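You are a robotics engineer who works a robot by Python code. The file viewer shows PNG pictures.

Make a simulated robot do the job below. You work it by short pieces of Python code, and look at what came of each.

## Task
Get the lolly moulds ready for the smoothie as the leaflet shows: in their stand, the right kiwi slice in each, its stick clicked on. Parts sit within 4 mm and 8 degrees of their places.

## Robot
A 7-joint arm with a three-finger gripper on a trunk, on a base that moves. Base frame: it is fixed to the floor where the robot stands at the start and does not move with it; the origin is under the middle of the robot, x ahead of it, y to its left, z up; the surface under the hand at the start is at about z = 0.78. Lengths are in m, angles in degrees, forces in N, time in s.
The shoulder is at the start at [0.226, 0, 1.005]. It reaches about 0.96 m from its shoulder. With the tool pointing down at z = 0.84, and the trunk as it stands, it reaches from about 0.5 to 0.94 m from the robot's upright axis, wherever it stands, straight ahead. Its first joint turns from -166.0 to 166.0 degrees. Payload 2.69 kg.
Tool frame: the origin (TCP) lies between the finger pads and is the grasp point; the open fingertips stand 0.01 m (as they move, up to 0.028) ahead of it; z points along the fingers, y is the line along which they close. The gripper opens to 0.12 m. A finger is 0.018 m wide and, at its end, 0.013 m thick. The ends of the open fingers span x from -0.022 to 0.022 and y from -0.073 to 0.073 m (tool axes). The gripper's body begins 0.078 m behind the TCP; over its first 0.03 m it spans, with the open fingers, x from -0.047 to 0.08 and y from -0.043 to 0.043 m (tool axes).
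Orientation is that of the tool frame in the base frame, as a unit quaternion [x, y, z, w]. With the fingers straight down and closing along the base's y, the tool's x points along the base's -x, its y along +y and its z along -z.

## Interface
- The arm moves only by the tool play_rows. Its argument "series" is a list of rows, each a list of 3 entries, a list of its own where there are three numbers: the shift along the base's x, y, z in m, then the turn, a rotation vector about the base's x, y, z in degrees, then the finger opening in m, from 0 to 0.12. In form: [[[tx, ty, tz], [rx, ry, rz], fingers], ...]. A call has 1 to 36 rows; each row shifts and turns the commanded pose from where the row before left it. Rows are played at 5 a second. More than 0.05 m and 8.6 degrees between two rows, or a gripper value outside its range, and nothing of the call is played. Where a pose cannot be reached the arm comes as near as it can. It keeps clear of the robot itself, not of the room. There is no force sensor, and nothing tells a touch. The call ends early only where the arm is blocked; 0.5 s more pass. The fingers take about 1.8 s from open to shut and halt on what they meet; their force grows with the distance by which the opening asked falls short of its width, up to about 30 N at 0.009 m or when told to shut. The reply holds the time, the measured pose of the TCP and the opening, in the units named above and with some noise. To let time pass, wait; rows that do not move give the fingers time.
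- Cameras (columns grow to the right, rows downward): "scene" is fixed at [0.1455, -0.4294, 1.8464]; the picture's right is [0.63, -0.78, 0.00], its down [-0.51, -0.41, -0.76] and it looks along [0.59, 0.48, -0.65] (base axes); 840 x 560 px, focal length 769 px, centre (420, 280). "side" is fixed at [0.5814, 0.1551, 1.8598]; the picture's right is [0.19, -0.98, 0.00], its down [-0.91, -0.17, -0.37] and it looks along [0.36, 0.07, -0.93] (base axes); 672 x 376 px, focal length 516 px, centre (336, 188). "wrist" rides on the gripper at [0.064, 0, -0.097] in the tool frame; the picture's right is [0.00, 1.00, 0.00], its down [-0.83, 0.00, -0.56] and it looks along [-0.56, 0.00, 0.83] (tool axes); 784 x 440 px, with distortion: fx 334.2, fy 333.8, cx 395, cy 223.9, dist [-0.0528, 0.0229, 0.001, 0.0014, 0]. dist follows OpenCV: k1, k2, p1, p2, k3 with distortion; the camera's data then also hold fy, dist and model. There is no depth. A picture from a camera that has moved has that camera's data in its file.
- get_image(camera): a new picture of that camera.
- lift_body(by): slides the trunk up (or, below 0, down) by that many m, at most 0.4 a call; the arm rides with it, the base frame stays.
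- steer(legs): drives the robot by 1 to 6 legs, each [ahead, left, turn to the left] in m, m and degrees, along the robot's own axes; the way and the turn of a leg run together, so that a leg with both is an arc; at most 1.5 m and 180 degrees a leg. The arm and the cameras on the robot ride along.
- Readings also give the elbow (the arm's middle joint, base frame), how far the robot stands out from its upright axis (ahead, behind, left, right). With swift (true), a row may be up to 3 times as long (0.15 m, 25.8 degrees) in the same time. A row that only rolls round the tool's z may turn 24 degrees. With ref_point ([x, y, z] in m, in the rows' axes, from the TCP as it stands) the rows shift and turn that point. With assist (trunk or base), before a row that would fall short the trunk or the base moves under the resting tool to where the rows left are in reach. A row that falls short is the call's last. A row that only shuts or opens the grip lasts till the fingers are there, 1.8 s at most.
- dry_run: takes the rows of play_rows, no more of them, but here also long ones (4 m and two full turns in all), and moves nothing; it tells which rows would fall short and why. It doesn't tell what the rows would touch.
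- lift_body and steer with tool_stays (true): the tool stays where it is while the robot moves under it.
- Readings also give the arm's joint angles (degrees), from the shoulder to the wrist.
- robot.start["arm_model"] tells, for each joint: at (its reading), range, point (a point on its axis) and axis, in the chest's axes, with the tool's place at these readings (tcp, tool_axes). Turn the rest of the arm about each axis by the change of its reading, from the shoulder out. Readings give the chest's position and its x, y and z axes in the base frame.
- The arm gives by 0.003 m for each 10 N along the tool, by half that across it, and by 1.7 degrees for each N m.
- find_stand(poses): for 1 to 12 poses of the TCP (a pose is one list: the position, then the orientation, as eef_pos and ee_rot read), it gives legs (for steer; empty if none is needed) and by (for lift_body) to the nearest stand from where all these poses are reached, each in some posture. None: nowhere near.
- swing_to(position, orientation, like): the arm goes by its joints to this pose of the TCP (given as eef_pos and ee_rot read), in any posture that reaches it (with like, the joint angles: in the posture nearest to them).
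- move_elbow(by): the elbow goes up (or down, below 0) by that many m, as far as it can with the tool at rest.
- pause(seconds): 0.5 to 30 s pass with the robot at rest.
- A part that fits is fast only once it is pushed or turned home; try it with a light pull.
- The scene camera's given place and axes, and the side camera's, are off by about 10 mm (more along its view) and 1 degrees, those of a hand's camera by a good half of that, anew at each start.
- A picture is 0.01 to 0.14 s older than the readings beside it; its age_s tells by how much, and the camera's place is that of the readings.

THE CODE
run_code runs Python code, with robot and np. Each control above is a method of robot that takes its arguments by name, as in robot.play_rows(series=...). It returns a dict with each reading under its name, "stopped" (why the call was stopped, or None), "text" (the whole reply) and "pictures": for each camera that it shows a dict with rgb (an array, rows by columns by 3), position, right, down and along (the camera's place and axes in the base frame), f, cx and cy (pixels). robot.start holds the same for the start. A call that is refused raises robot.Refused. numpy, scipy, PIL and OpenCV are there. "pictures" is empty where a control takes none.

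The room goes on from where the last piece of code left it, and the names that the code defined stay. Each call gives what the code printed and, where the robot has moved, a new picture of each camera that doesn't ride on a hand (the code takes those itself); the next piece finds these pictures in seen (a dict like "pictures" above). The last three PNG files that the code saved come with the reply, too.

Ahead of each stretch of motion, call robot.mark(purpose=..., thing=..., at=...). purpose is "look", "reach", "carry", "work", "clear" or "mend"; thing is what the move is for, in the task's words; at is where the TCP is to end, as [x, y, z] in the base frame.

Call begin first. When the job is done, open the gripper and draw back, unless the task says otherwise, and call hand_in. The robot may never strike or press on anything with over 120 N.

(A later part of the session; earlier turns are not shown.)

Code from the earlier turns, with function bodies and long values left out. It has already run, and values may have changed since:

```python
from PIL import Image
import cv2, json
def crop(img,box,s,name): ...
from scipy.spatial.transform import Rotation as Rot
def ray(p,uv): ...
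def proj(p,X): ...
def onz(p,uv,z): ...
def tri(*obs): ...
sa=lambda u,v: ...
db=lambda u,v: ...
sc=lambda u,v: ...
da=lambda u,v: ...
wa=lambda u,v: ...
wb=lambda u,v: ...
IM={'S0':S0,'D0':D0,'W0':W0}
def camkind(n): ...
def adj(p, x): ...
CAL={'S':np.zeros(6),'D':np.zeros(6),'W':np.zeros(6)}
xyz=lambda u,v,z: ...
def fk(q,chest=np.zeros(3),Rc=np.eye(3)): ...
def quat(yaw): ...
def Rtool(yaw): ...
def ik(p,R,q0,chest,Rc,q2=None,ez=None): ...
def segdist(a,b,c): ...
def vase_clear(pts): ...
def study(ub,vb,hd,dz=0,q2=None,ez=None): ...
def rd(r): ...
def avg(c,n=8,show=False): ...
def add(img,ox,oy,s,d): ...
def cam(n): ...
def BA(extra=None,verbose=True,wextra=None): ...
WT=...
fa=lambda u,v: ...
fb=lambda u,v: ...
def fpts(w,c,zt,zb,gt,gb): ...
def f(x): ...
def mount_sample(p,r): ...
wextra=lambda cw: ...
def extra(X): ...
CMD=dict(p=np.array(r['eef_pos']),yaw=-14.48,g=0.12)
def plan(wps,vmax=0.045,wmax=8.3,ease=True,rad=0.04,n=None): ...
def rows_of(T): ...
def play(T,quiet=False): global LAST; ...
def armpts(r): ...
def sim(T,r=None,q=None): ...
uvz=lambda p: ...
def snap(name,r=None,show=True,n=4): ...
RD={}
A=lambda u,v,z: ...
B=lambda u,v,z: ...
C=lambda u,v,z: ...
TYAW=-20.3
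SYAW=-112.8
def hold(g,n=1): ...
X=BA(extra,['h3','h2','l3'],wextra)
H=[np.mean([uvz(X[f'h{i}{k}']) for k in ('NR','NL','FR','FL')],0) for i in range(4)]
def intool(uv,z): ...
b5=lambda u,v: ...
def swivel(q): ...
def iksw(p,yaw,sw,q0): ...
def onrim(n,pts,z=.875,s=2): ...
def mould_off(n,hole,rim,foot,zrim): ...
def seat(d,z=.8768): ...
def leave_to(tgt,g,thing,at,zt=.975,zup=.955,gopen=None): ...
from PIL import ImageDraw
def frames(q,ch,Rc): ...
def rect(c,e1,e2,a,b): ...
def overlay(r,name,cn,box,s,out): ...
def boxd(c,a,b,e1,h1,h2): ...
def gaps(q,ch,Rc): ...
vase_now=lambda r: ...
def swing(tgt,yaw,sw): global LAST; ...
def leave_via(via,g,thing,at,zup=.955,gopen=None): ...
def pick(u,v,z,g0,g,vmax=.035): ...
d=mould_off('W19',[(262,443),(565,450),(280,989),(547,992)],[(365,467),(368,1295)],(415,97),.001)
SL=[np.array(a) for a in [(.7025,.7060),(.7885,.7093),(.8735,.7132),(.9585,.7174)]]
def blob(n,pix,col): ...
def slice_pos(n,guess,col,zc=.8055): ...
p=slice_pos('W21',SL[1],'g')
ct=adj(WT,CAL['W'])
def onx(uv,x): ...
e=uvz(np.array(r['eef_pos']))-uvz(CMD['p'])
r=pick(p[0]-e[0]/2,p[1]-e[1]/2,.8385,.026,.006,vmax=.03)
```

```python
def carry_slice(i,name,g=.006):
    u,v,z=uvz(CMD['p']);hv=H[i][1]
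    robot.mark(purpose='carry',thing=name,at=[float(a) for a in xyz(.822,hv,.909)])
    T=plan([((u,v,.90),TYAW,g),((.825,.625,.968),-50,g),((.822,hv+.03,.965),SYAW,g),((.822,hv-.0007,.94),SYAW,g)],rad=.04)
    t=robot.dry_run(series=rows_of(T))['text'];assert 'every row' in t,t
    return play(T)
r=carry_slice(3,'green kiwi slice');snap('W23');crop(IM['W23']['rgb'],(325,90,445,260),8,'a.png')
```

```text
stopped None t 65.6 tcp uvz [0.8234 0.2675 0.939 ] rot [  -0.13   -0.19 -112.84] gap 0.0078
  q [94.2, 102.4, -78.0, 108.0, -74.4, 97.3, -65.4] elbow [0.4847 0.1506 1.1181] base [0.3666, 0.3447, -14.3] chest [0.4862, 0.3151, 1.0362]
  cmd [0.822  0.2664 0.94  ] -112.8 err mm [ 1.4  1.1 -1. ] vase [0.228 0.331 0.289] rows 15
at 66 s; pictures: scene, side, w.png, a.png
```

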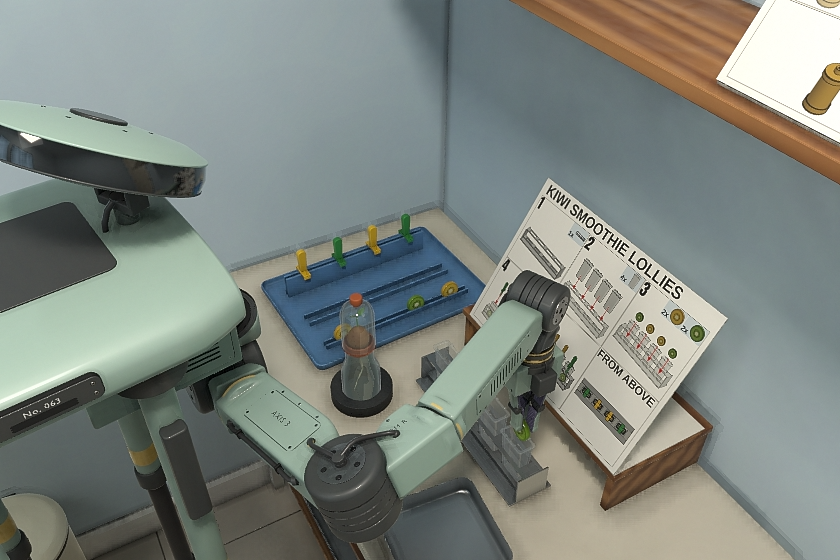

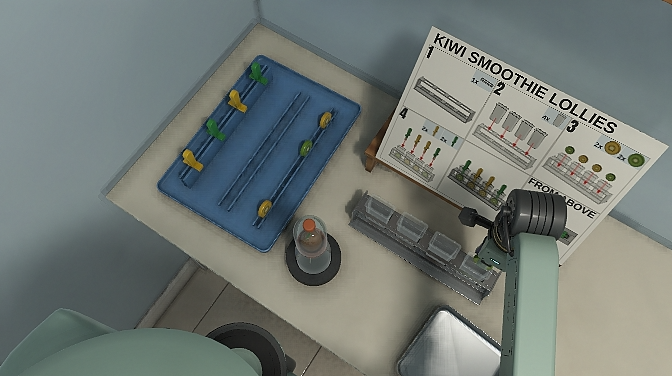

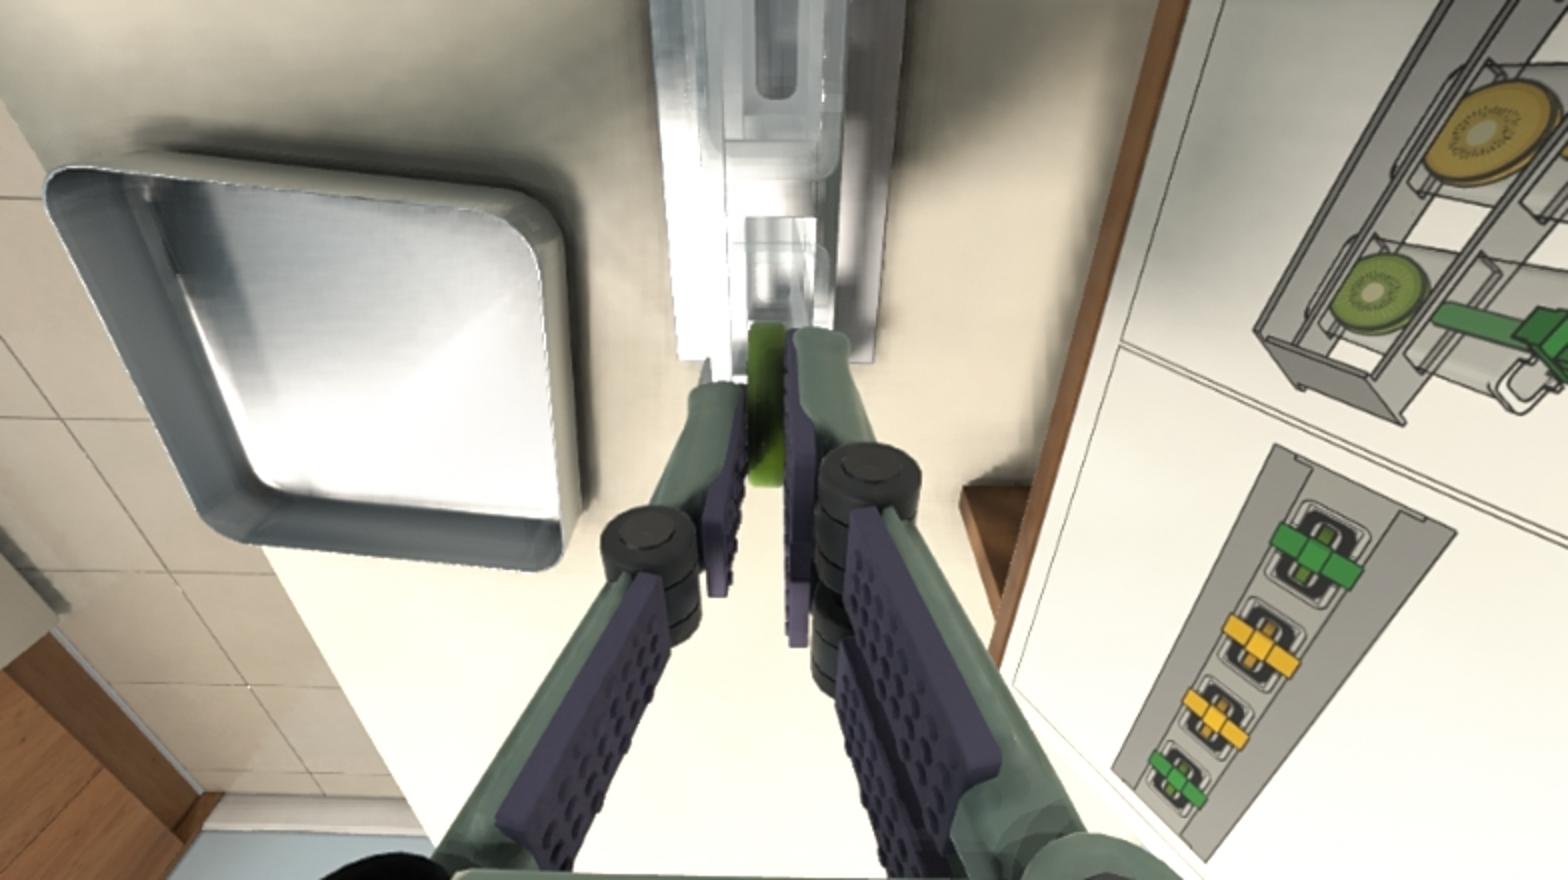

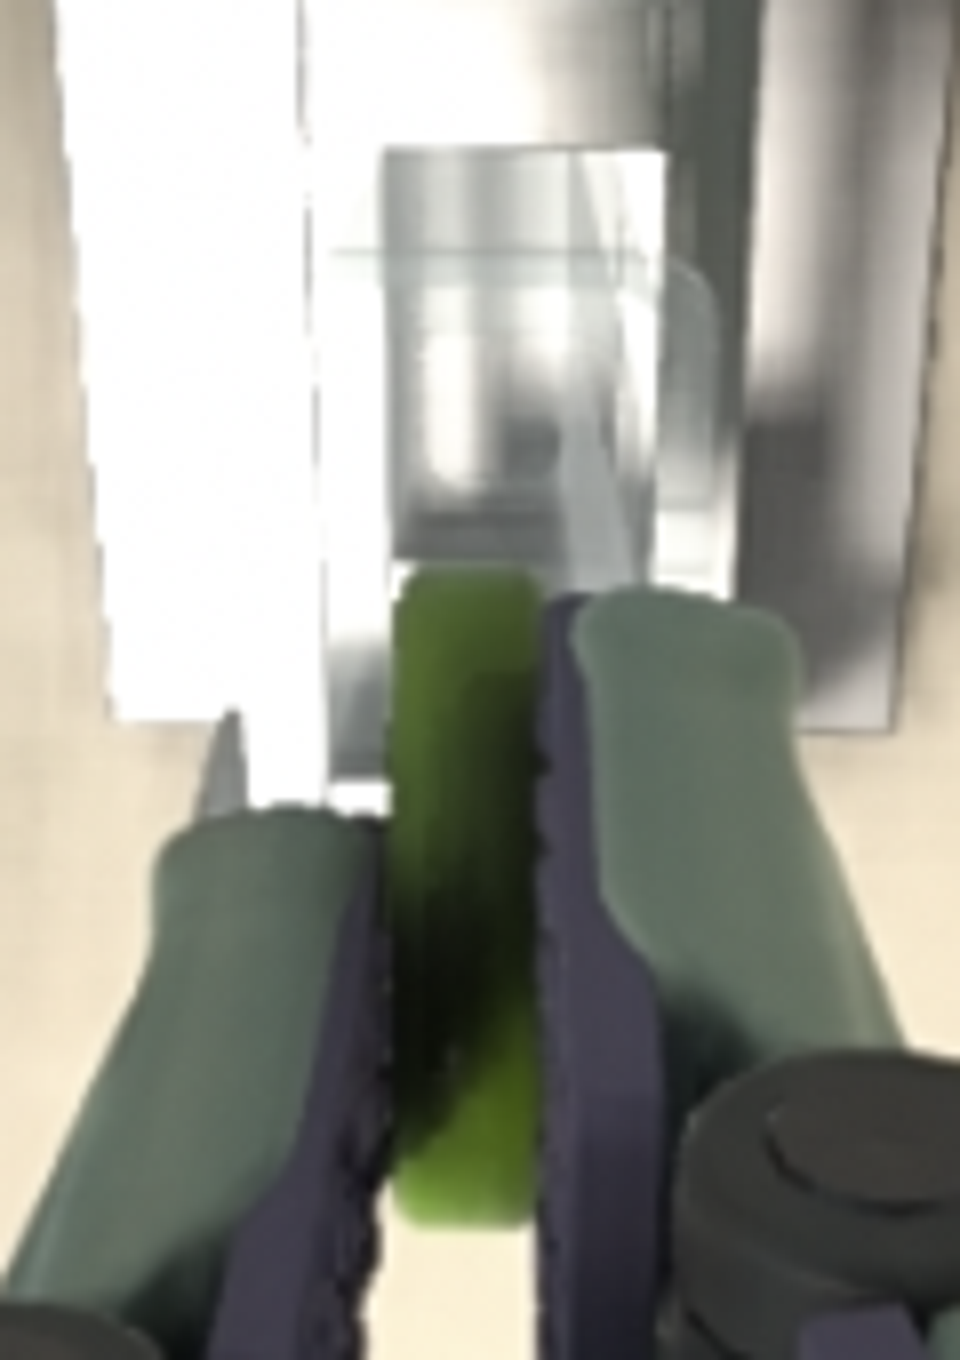

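```python
a8=lambda u,v:(325+u/8,90+v/8)
def held_slice(n,t,b,dz):
    c=cam(n);o,d1=ray(c,t);_,d2=ray(c,b);d=d1+d2;d/=np.linalg.norm(d);zc=RD[n]['eef_pos'][2]-dz;P_=o+d*(zc-o[2])/d[2]
    print('slice',uvz(P_),'dia',2*np.linalg.norm(P_-o)*np.sin(np.arccos(d1@d2)/2));return uvz(P_)
ps=held_slice('W23',a8(468,565),a8(465,1225),.0345)
c=cam('W23');print('rim near',uvz(onz(c,a8(480,252),.874)),'rim far side',uvz(onz(c,a8(717,400),.875)),'hole',uvz(onz(c,a8(308,147),.8398)),uvz(onz(c,a8(667,151),.8398)),uvz(onz(c,a8(328,780),.8398)))
```

```text
slice [0.8237 0.2663 0.9045] dia 0.03850292927281273
rim near [0.8234 0.2953 0.874 ] rim far side [0.8386 0.2864 0.875 ] hole [0.8094 0.2926 0.8398] [0.836  0.2929 0.8398] [0.8095 0.2399 0.8398]
at 66 s; pictures: none, as the robot has not moved
```

```python
def drop_slice(d,name,z=.9105):
    u,v,_=uvz(CMD['p'])
    T=plan([((u+d[0],v+d[1],.932),SYAW,.006),((u+d[0],v+d[1],z),SYAW,.006)],vmax=.02,rad=.004,n=3)
    r=play(T);snap('Wlow',show=False)
    robot.mark(purpose='clear',thing=name,at=[float(a) for a in CMD['p']])
    return play(hold(.024))
r=drop_slice((-.0014,-.0003),'green kiwi slice');snap('W24')
crop(IM['Wlow']['rgb'],(325,90,445,260),6,'a.png');crop(IM['W24']['rgb'],(325,70,445,260),7,'b.png')
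```

```text
stopped None t 66.5 tcp uvz [0.822  0.2635 0.9108] rot [  -0.03   -0.25 -112.84] gap 0.0078
  q [94.8, 100.5, -80.6, 109.8, -77.1, 95.2, -65.0] elbow [0.4802 0.1442 1.1044] base [0.3667, 0.3447, -14.3] chest [0.4863, 0.3151, 1.0362]
  cmd [0.8206 0.2661 0.9105] -112.8 err mm [ 1.4 -2.6  0.3] vase [0.228 0.32  0.29 ] rows 3
stopped None t 67.3 tcp uvz [0.8206 0.2651 0.9129] rot [  -0.03   -0.25 -112.84] gap 0.0239
  q [94.9, 100.5, -80.5, 110.0, -77.0, 95.3, -65.0] elbow [0.4817 0.1467 1.1084] base [0.3667, 0.3447, -14.3] chest [0.4861, 0.3152, 1.0362]
  cmd [0.8206 0.2661 0.9105] -112.8 err mm [-0.  -1.1  2.4] vase [0.229 0.32  0.289] rows 1
at 67 s; pictures: scene, side, w.png, a.png, b.png
```

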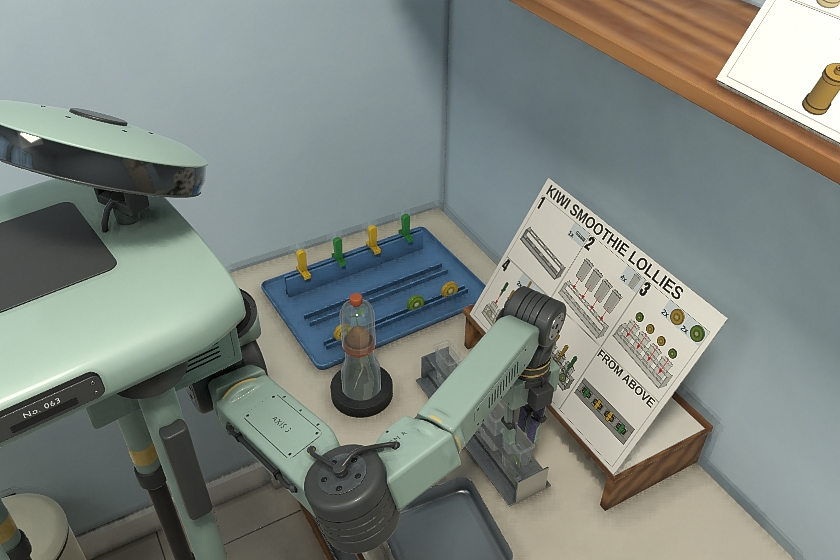

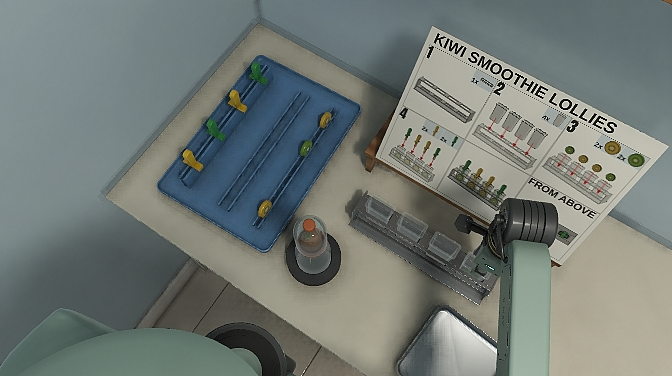

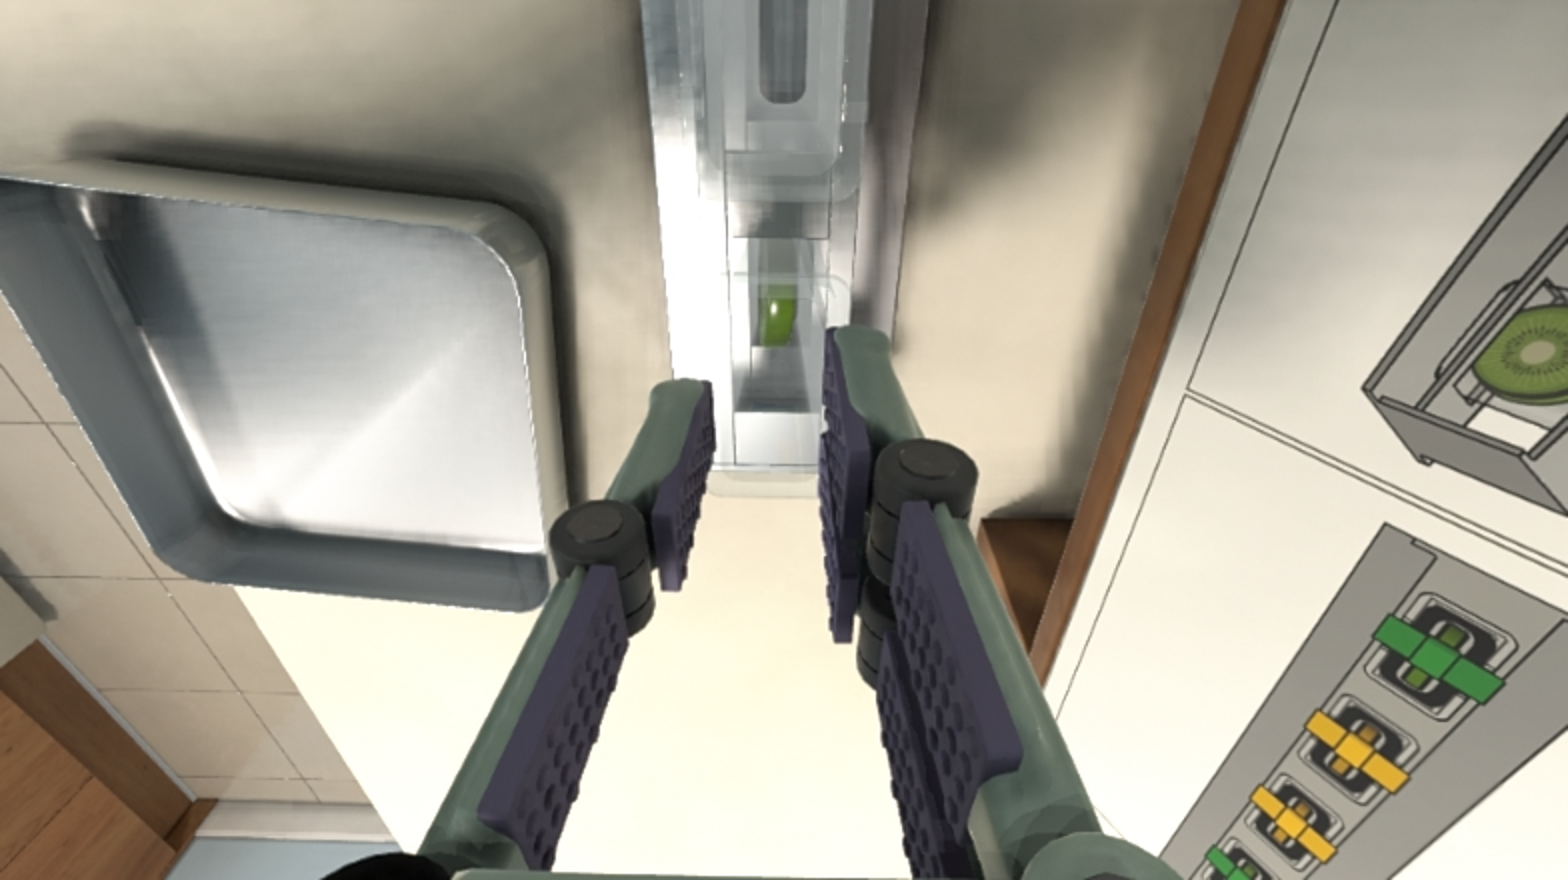

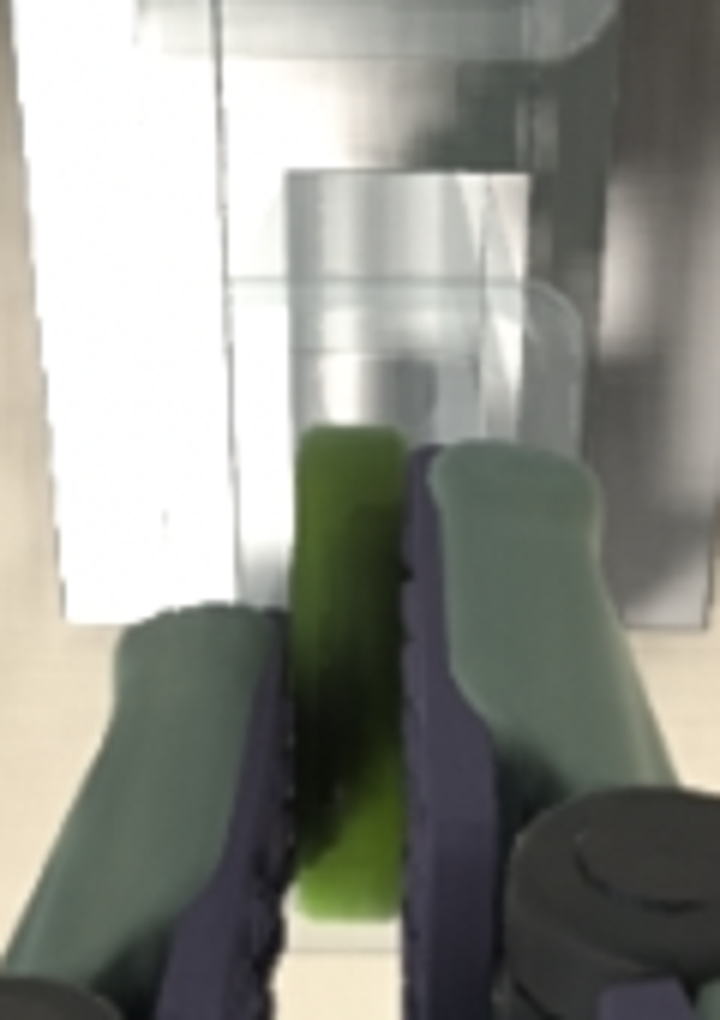

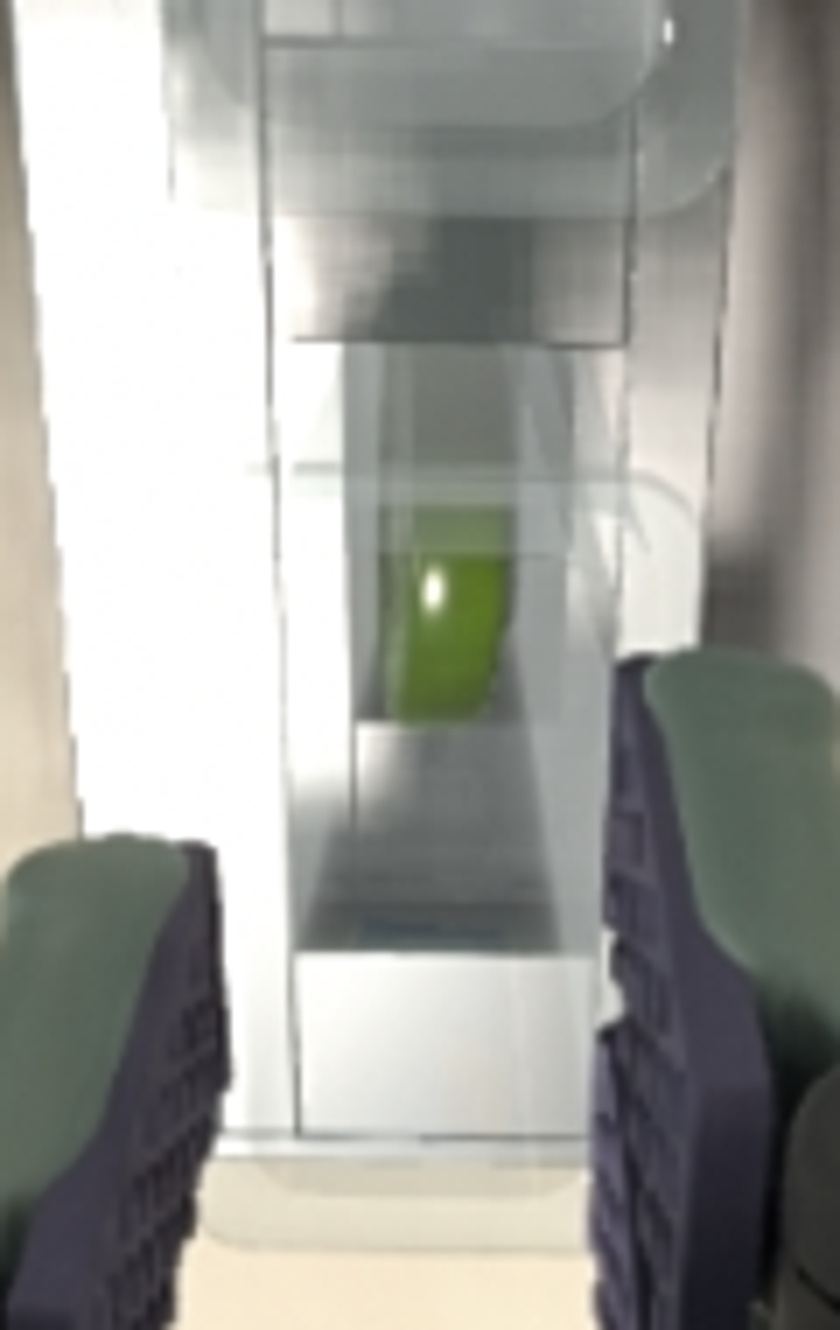

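```python
snap('W24b',show=False,n=10)
def enh(n,box,s,out,lines=None):
    a=IM[n]['rgb'][box[1]:box[3],box[0]:box[2]].astype(float);m=a.mean(2,keepdims=True);a=np.clip(m+(a-m)*2.5,0,255)
    im=Image.fromarray(a.astype(np.uint8)).resize((int(a.shape[1]*s),int(a.shape[0]*s)),Image.BICUBIC)
    D=ImageDraw.Draw(im)
    for P_,col in lines or []: D.line([tuple(b) for b in (proj(cam(n),np.array(P_))-box[:2])*s],fill=col,width=1)
    im.save(out)
def disc(u,v,z,yaw=0,tilt=0,R=.0192,t=.009):
    Rm=(Rot.from_euler('z',yaw,degrees=True)*Rot.from_euler('y',tilt,degrees=True)).as_matrix();th=np.linspace(0,2*np.pi,50)
    return [([xyz(*(np.array([u,v,z])+Rm@[s_*t/2,R*np.cos(a),R*np.sin(a)])) for a in th],'red' if s_>0 else 'blue') for s_ in (-1,1)]
enh('W24b',(365,105,415,185),16,'a.png');enh('W24b',(365,105,415,185),16,'b.png',disc(.8227,.2665,.805))
```

```text
at 67 s; pictures: a.png, b.png
```

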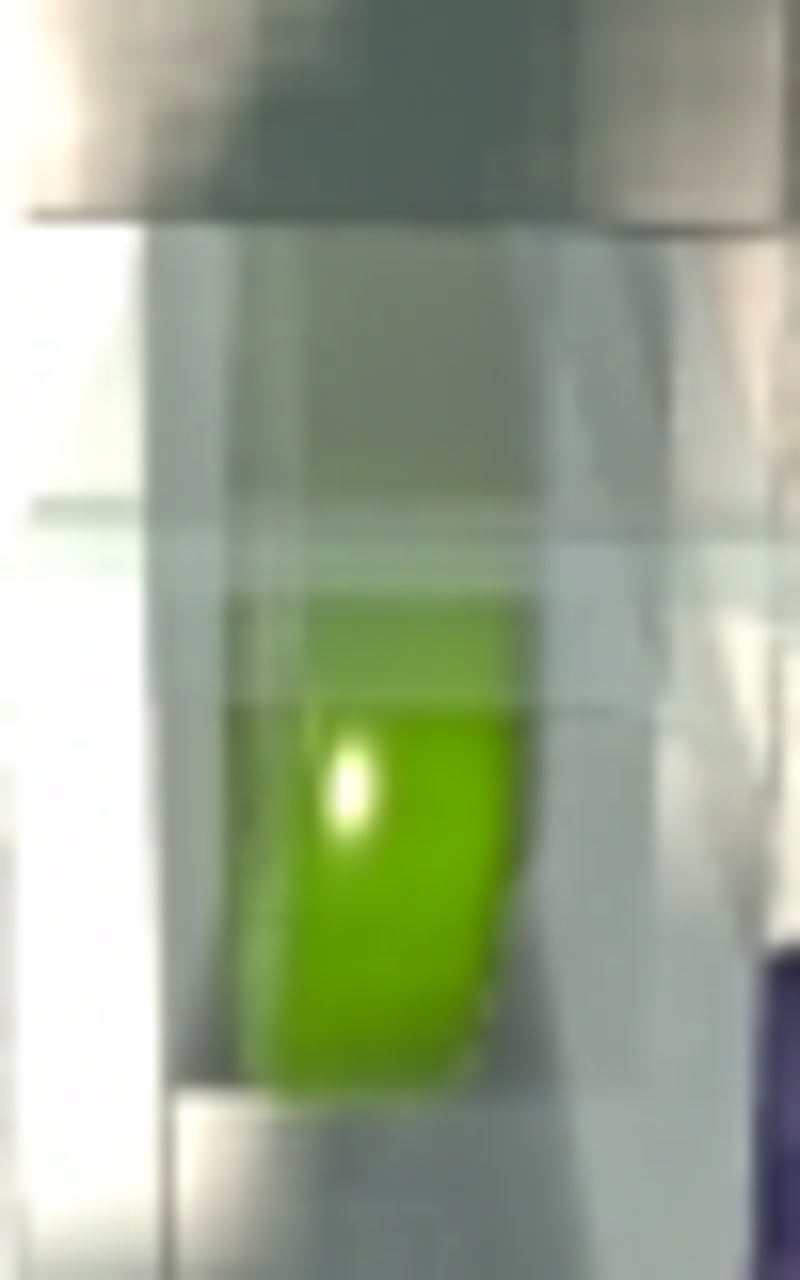

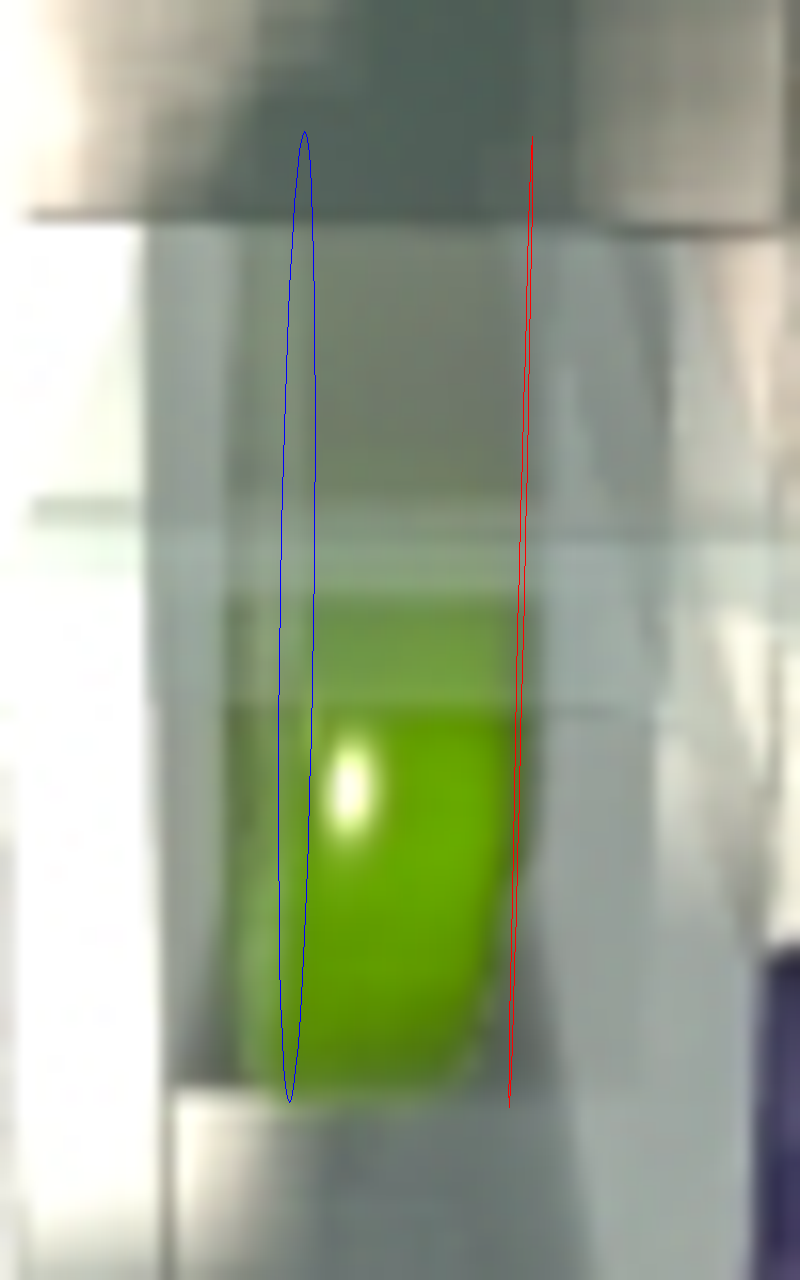

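```python
def go_back(via,thing,at,zup=.945,g=.03):
    u,v,z=uvz(CMD['p'])
    robot.mark(purpose='reach',thing=thing,at=[float(a) for a in at])
    T=plan([((u,v+.012,zup),SYAW,g)]+via,rad=.05)
    t=robot.dry_run(series=rows_of(T))['text'];assert 'every row' in t,t
    return play(T)
r=go_back([((.825,.62,.955),-45,.03),((.80,.69,.945),-27,.03)],'yellow kiwi slice',xyz(*SL[0],.839))
r=swing((*SL[0],.885),TYAW,60);snap('W25')
p=slice_pos('W25',SL[0],'y')
```

```text
stopped None t 70.5 tcp uvz [0.8005 0.6906 0.9447] rot [ -0.25   0.06 -26.82] gap 0.0304
  q [41.0, 104.8, -77.0, 114.7, -71.1, 95.5, -91.1] elbow [0.7345 0.339  1.1365] base [0.3666, 0.3447, -14.3] chest [0.4859, 0.3143, 1.0365]
  cmd [0.8   0.69  0.945] -27.0 err mm [ 0.5  0.6 -0.3] vase [0.16  0.159 0.147] rows 13
like [ 41.1 120.  -87.7 131.5 -65.3  72.3 -86.9] sw 63
[[0.799 0.691 0.945 0.113]
 [0.784 0.698 0.937 0.116]
 [0.768 0.704 0.928 0.119]
 [0.752 0.707 0.919 0.116]
 [0.735 0.709 0.908 0.111]
 [0.718 0.709 0.897 0.106]
 [0.701 0.706 0.887 0.102]]
stopped None t 71.7 tcp uvz [0.7025 0.706  0.8852] rot [ -0.19  -0.27 -20.28] gap 0.0304
  q [39.3, 104.6, -81.0, 131.5, -73.5, 87.1, -81.1] elbow [0.7423 0.3491 1.127 ] base [0.3667, 0.3447, -14.3] chest [0.4846, 0.3138, 1.0324]
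swivel 80.05793517140934 gaps [0.106 0.07  0.161] err [-0.   0.   0.2]
slice [0.7021 0.7036 0.8055] dia 0.03761736645582417 rel tcp [-0.3606 -2.4436]
at 72 s; pictures: scene, side, w.png
```

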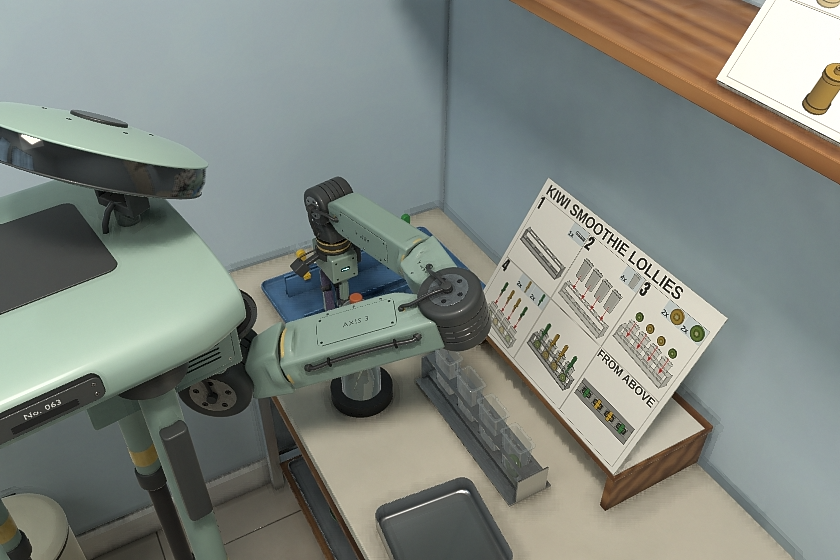

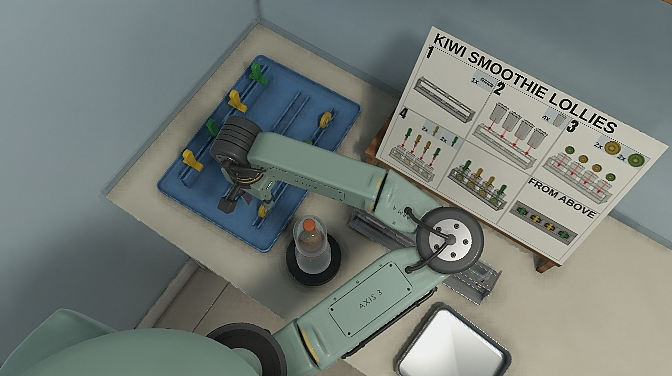

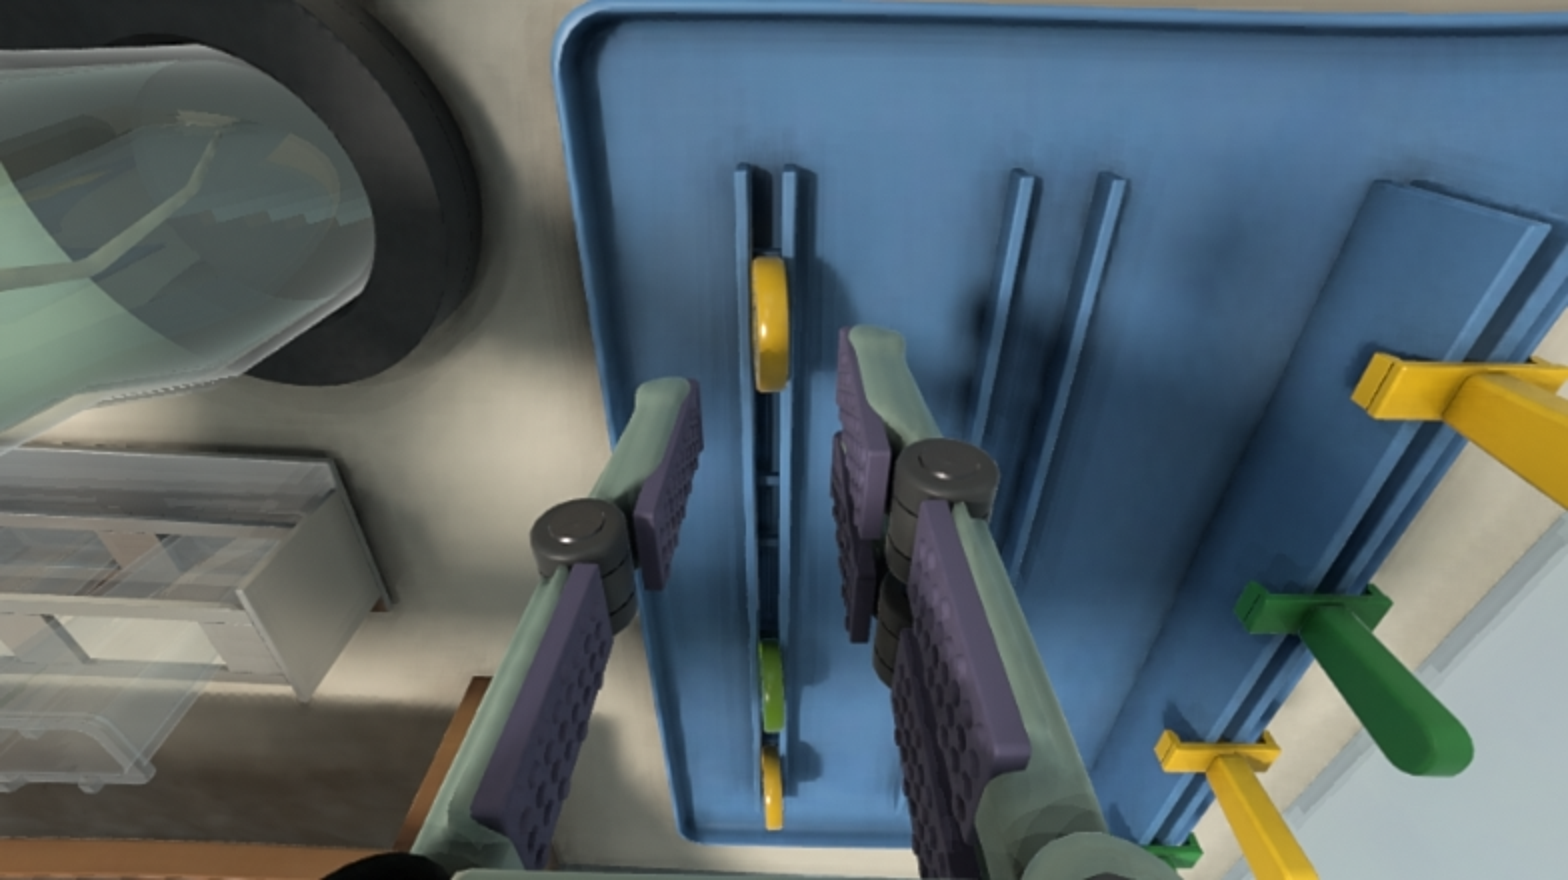

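```python
def slice_rel(n,guess,col,zc=.8055):
    c=cam(n);m=blob(n,proj(c,xyz(*guess,zc))[0],col);ys,xs=np.nonzero(m)
    t=(xs[ys<ys.min()+8].mean()/4+.125,ys.min()/4);b=(xs[ys>ys.max()-8].mean()/4+.125,(ys.max()+1)/4)
    o,d1=ray(ct,t);_,d2=ray(ct,b);d=d1+d2;P_=o+d*(CMD['p'][2]-zc-o[2])/d[2]
    dw=uvz(Rtool(CMD['yaw'])@[P_[0],P_[1],0])[:2];print('rel',dw*1000);return uvz(CMD['p'])[:2]+dw
p=slice_rel('W25',SL[0],'y')
r=pick(*p,.8385,.026,.006,vmax=.03);snap('W26',show=False)
assert .0068<r['finger_gap']<.011
r=carry_slice(2,'yellow kiwi slice');snap('W27');crop(IM['W27']['rgb'],(325,90,445,260),8,'a.png')
```

```text
rel [ 0.1226 -2.6274]
stopped None t 73.4 tcp uvz [0.7028 0.7044 0.8389] rot [ -0.04   0.23 -20.28] gap 0.0081
  q [39.2, 101.5, -87.6, 133.1, -79.8, 83.8, -80.5] elbow [0.7464 0.3481 1.1091] base [0.3667, 0.3447, -14.3] chest [0.4846, 0.3138, 1.0324]
  cmd [0.7026 0.7034 0.8385] -20.3 err mm [0.2 1.  0.4] vase [0.147 0.068 0.114] rows 4
swivel 80.35110812220984 [0.1   0.035 0.159]
stopped None t 76.9 tcp uvz [0.8215 0.3391 0.9398] rot [  -0.1     0.06 -112.59] gap 0.0081
  q [90.4, 107.0, -79.1, 114.4, -69.8, 92.5, -55.7] elbow [0.5063 0.161  1.1465] base [0.3666, 0.3447, -14.3] chest [0.486, 0.314, 1.0352]
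  cmd [0.822  0.3401 0.94  ] -112.8 err mm [-0.5 -1.  -0.2] vase [0.228 0.283 0.227] rows 15
at 77 s; pictures: scene, side, w.png, a.png
```

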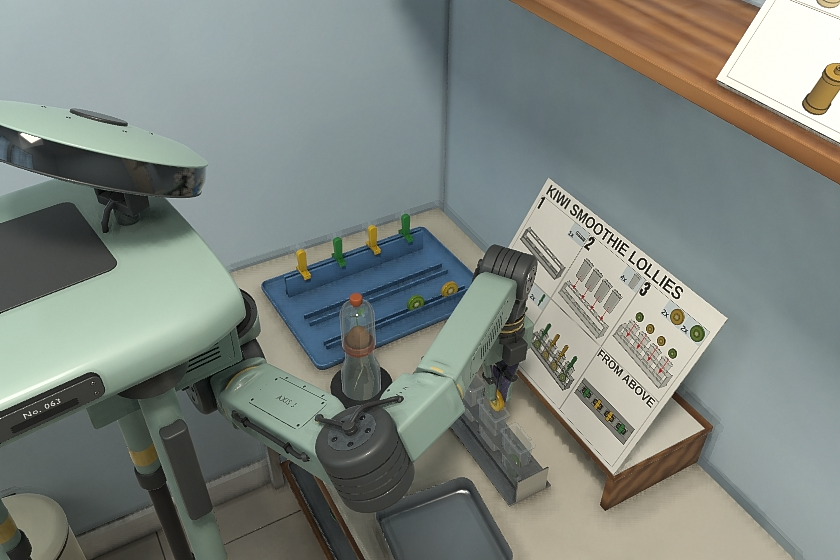

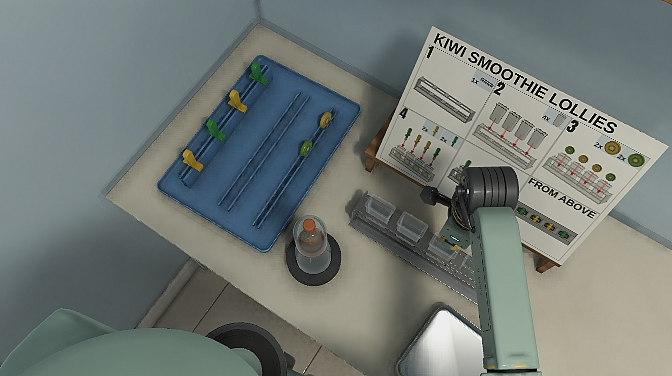

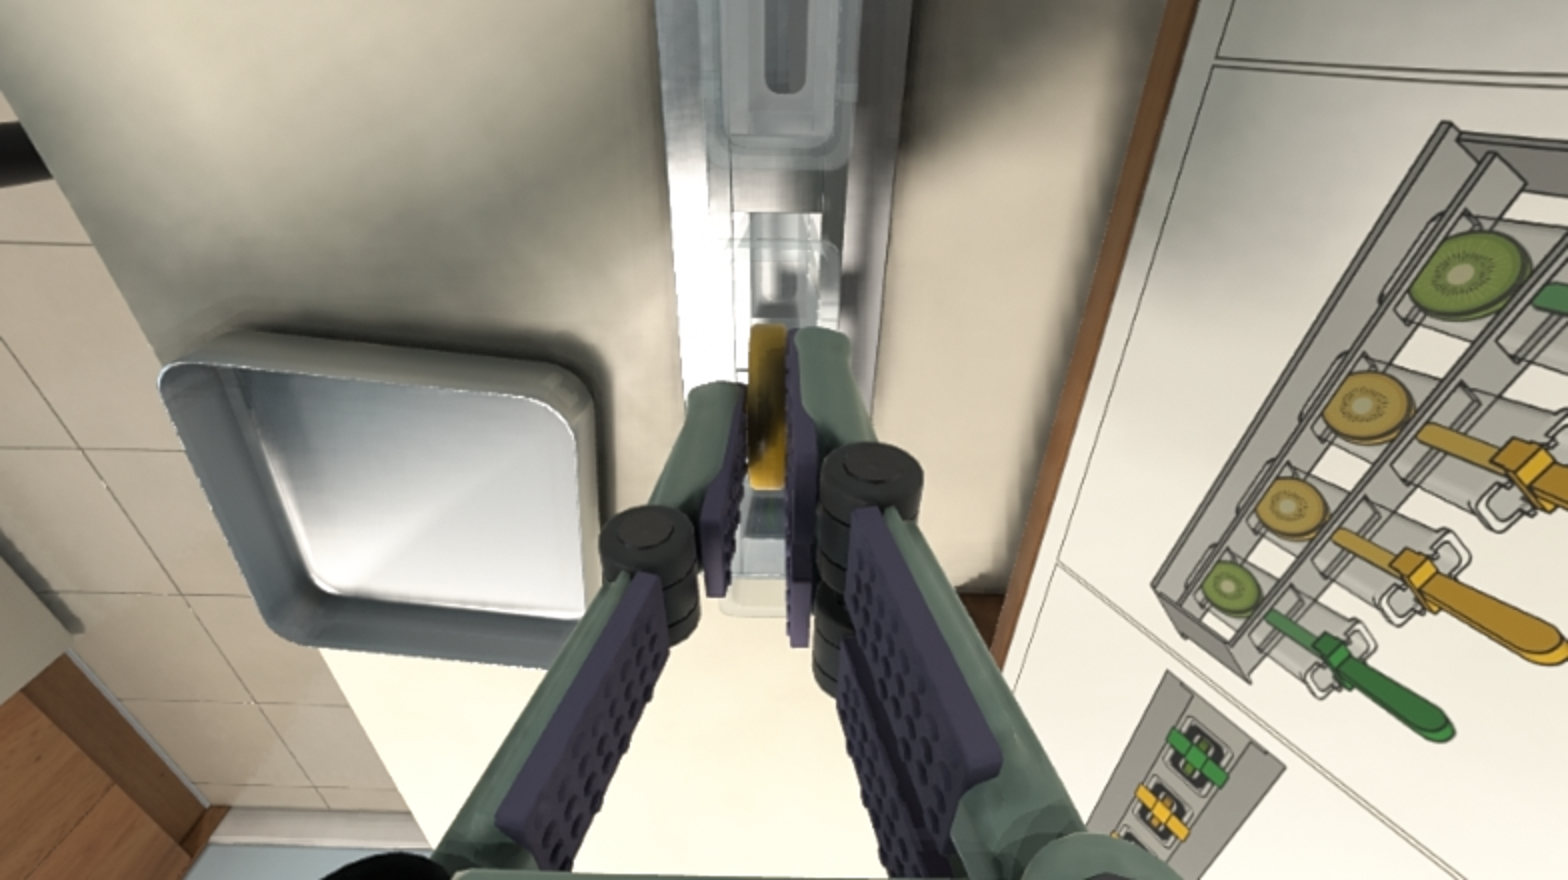

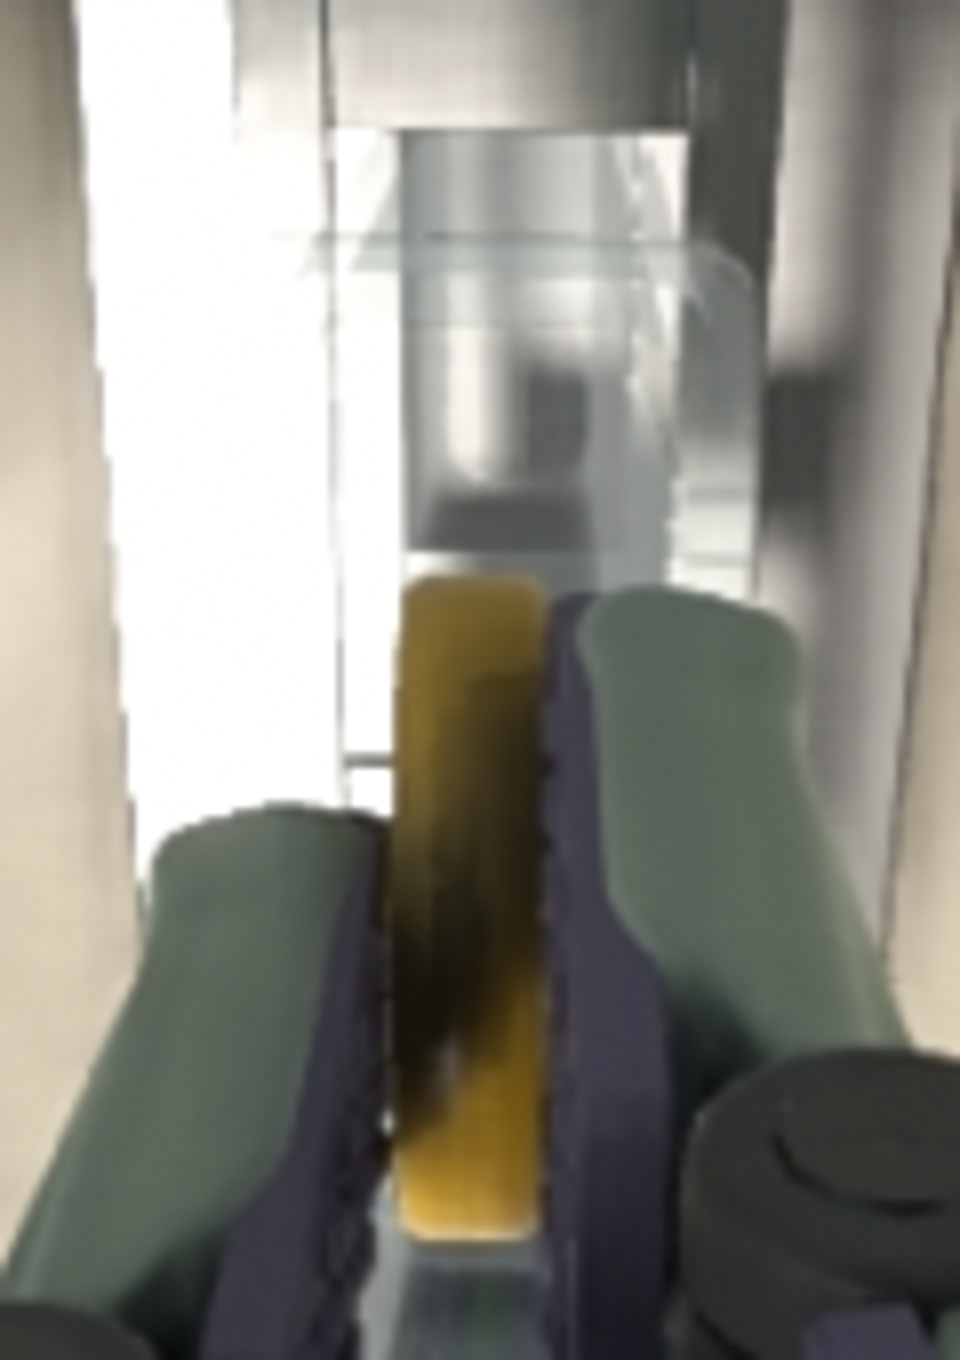

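```python
def slice_off(n,t,b,hl,hr,rimy):
    ps=held_slice(n,a8(*t),a8(*b),.0345);c=cam(n)
    h=(uvz(onz(c,a8(*hl),.8398))+uvz(onz(c,a8(*hr),.8398)))/2-[0,.0263,0];rn=uvz(onz(c,a8(500,rimy),.874))[1]-.0298
    tgt=np.array([h[0],(h[1]+rn)/2]);print('hole',h,'rim v',rn,'d',(tgt-ps[:2])*1000);return tgt-ps[:2]
d=slice_off('W27',(474,576),(469,1240),(330,126),(690,131),237)
assert np.abs(d).max()<.004
r=drop_slice(d,'yellow kiwi slice',z=.9100);snap('W28',n=8)
enh('W28',(365,105,415,185),12,'a.png',disc(.8226,.3408,.805))
```

```text
slice [0.8218 0.3379 0.9053] dia 0.03850042539558068
hole [0.8219 0.34   0.8398] rim v 0.3384114195972361 d [0.1573 1.2909]
stopped None t 77.9 tcp uvz [0.8211 0.3408 0.9111] rot [   0.06    0.1  -113.  ] gap 0.0081
  q [90.1, 105.3, -82.1, 116.0, -72.7, 90.2, -54.3] elbow [0.5088 0.1562 1.134 ] base [0.3666, 0.3447, -14.3] chest [0.4859, 0.3142, 1.0353]
  cmd [0.8222 0.3414 0.91  ] -112.8 err mm [-1.1 -0.6  1.1] vase [0.228 0.268 0.226] rows 3
stopped None t 78.7 tcp uvz [0.8209 0.3407 0.9113] rot [   0.16    0.03 -113.  ] gap 0.0235
  q [90.2, 105.3, -82.0, 116.2, -72.7, 90.2, -54.2] elbow [0.5093 0.1573 1.133 ] base [0.3667, 0.3447, -14.3] chest [0.4859, 0.3141, 1.0353]
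  cmd [0.8222 0.3414 0.91  ] -112.8 err mm [-1.2 -0.7  1.3] vase [0.228 0.267 0.225] rows 1
at 79 s; pictures: scene, side, w.png, a.png
```

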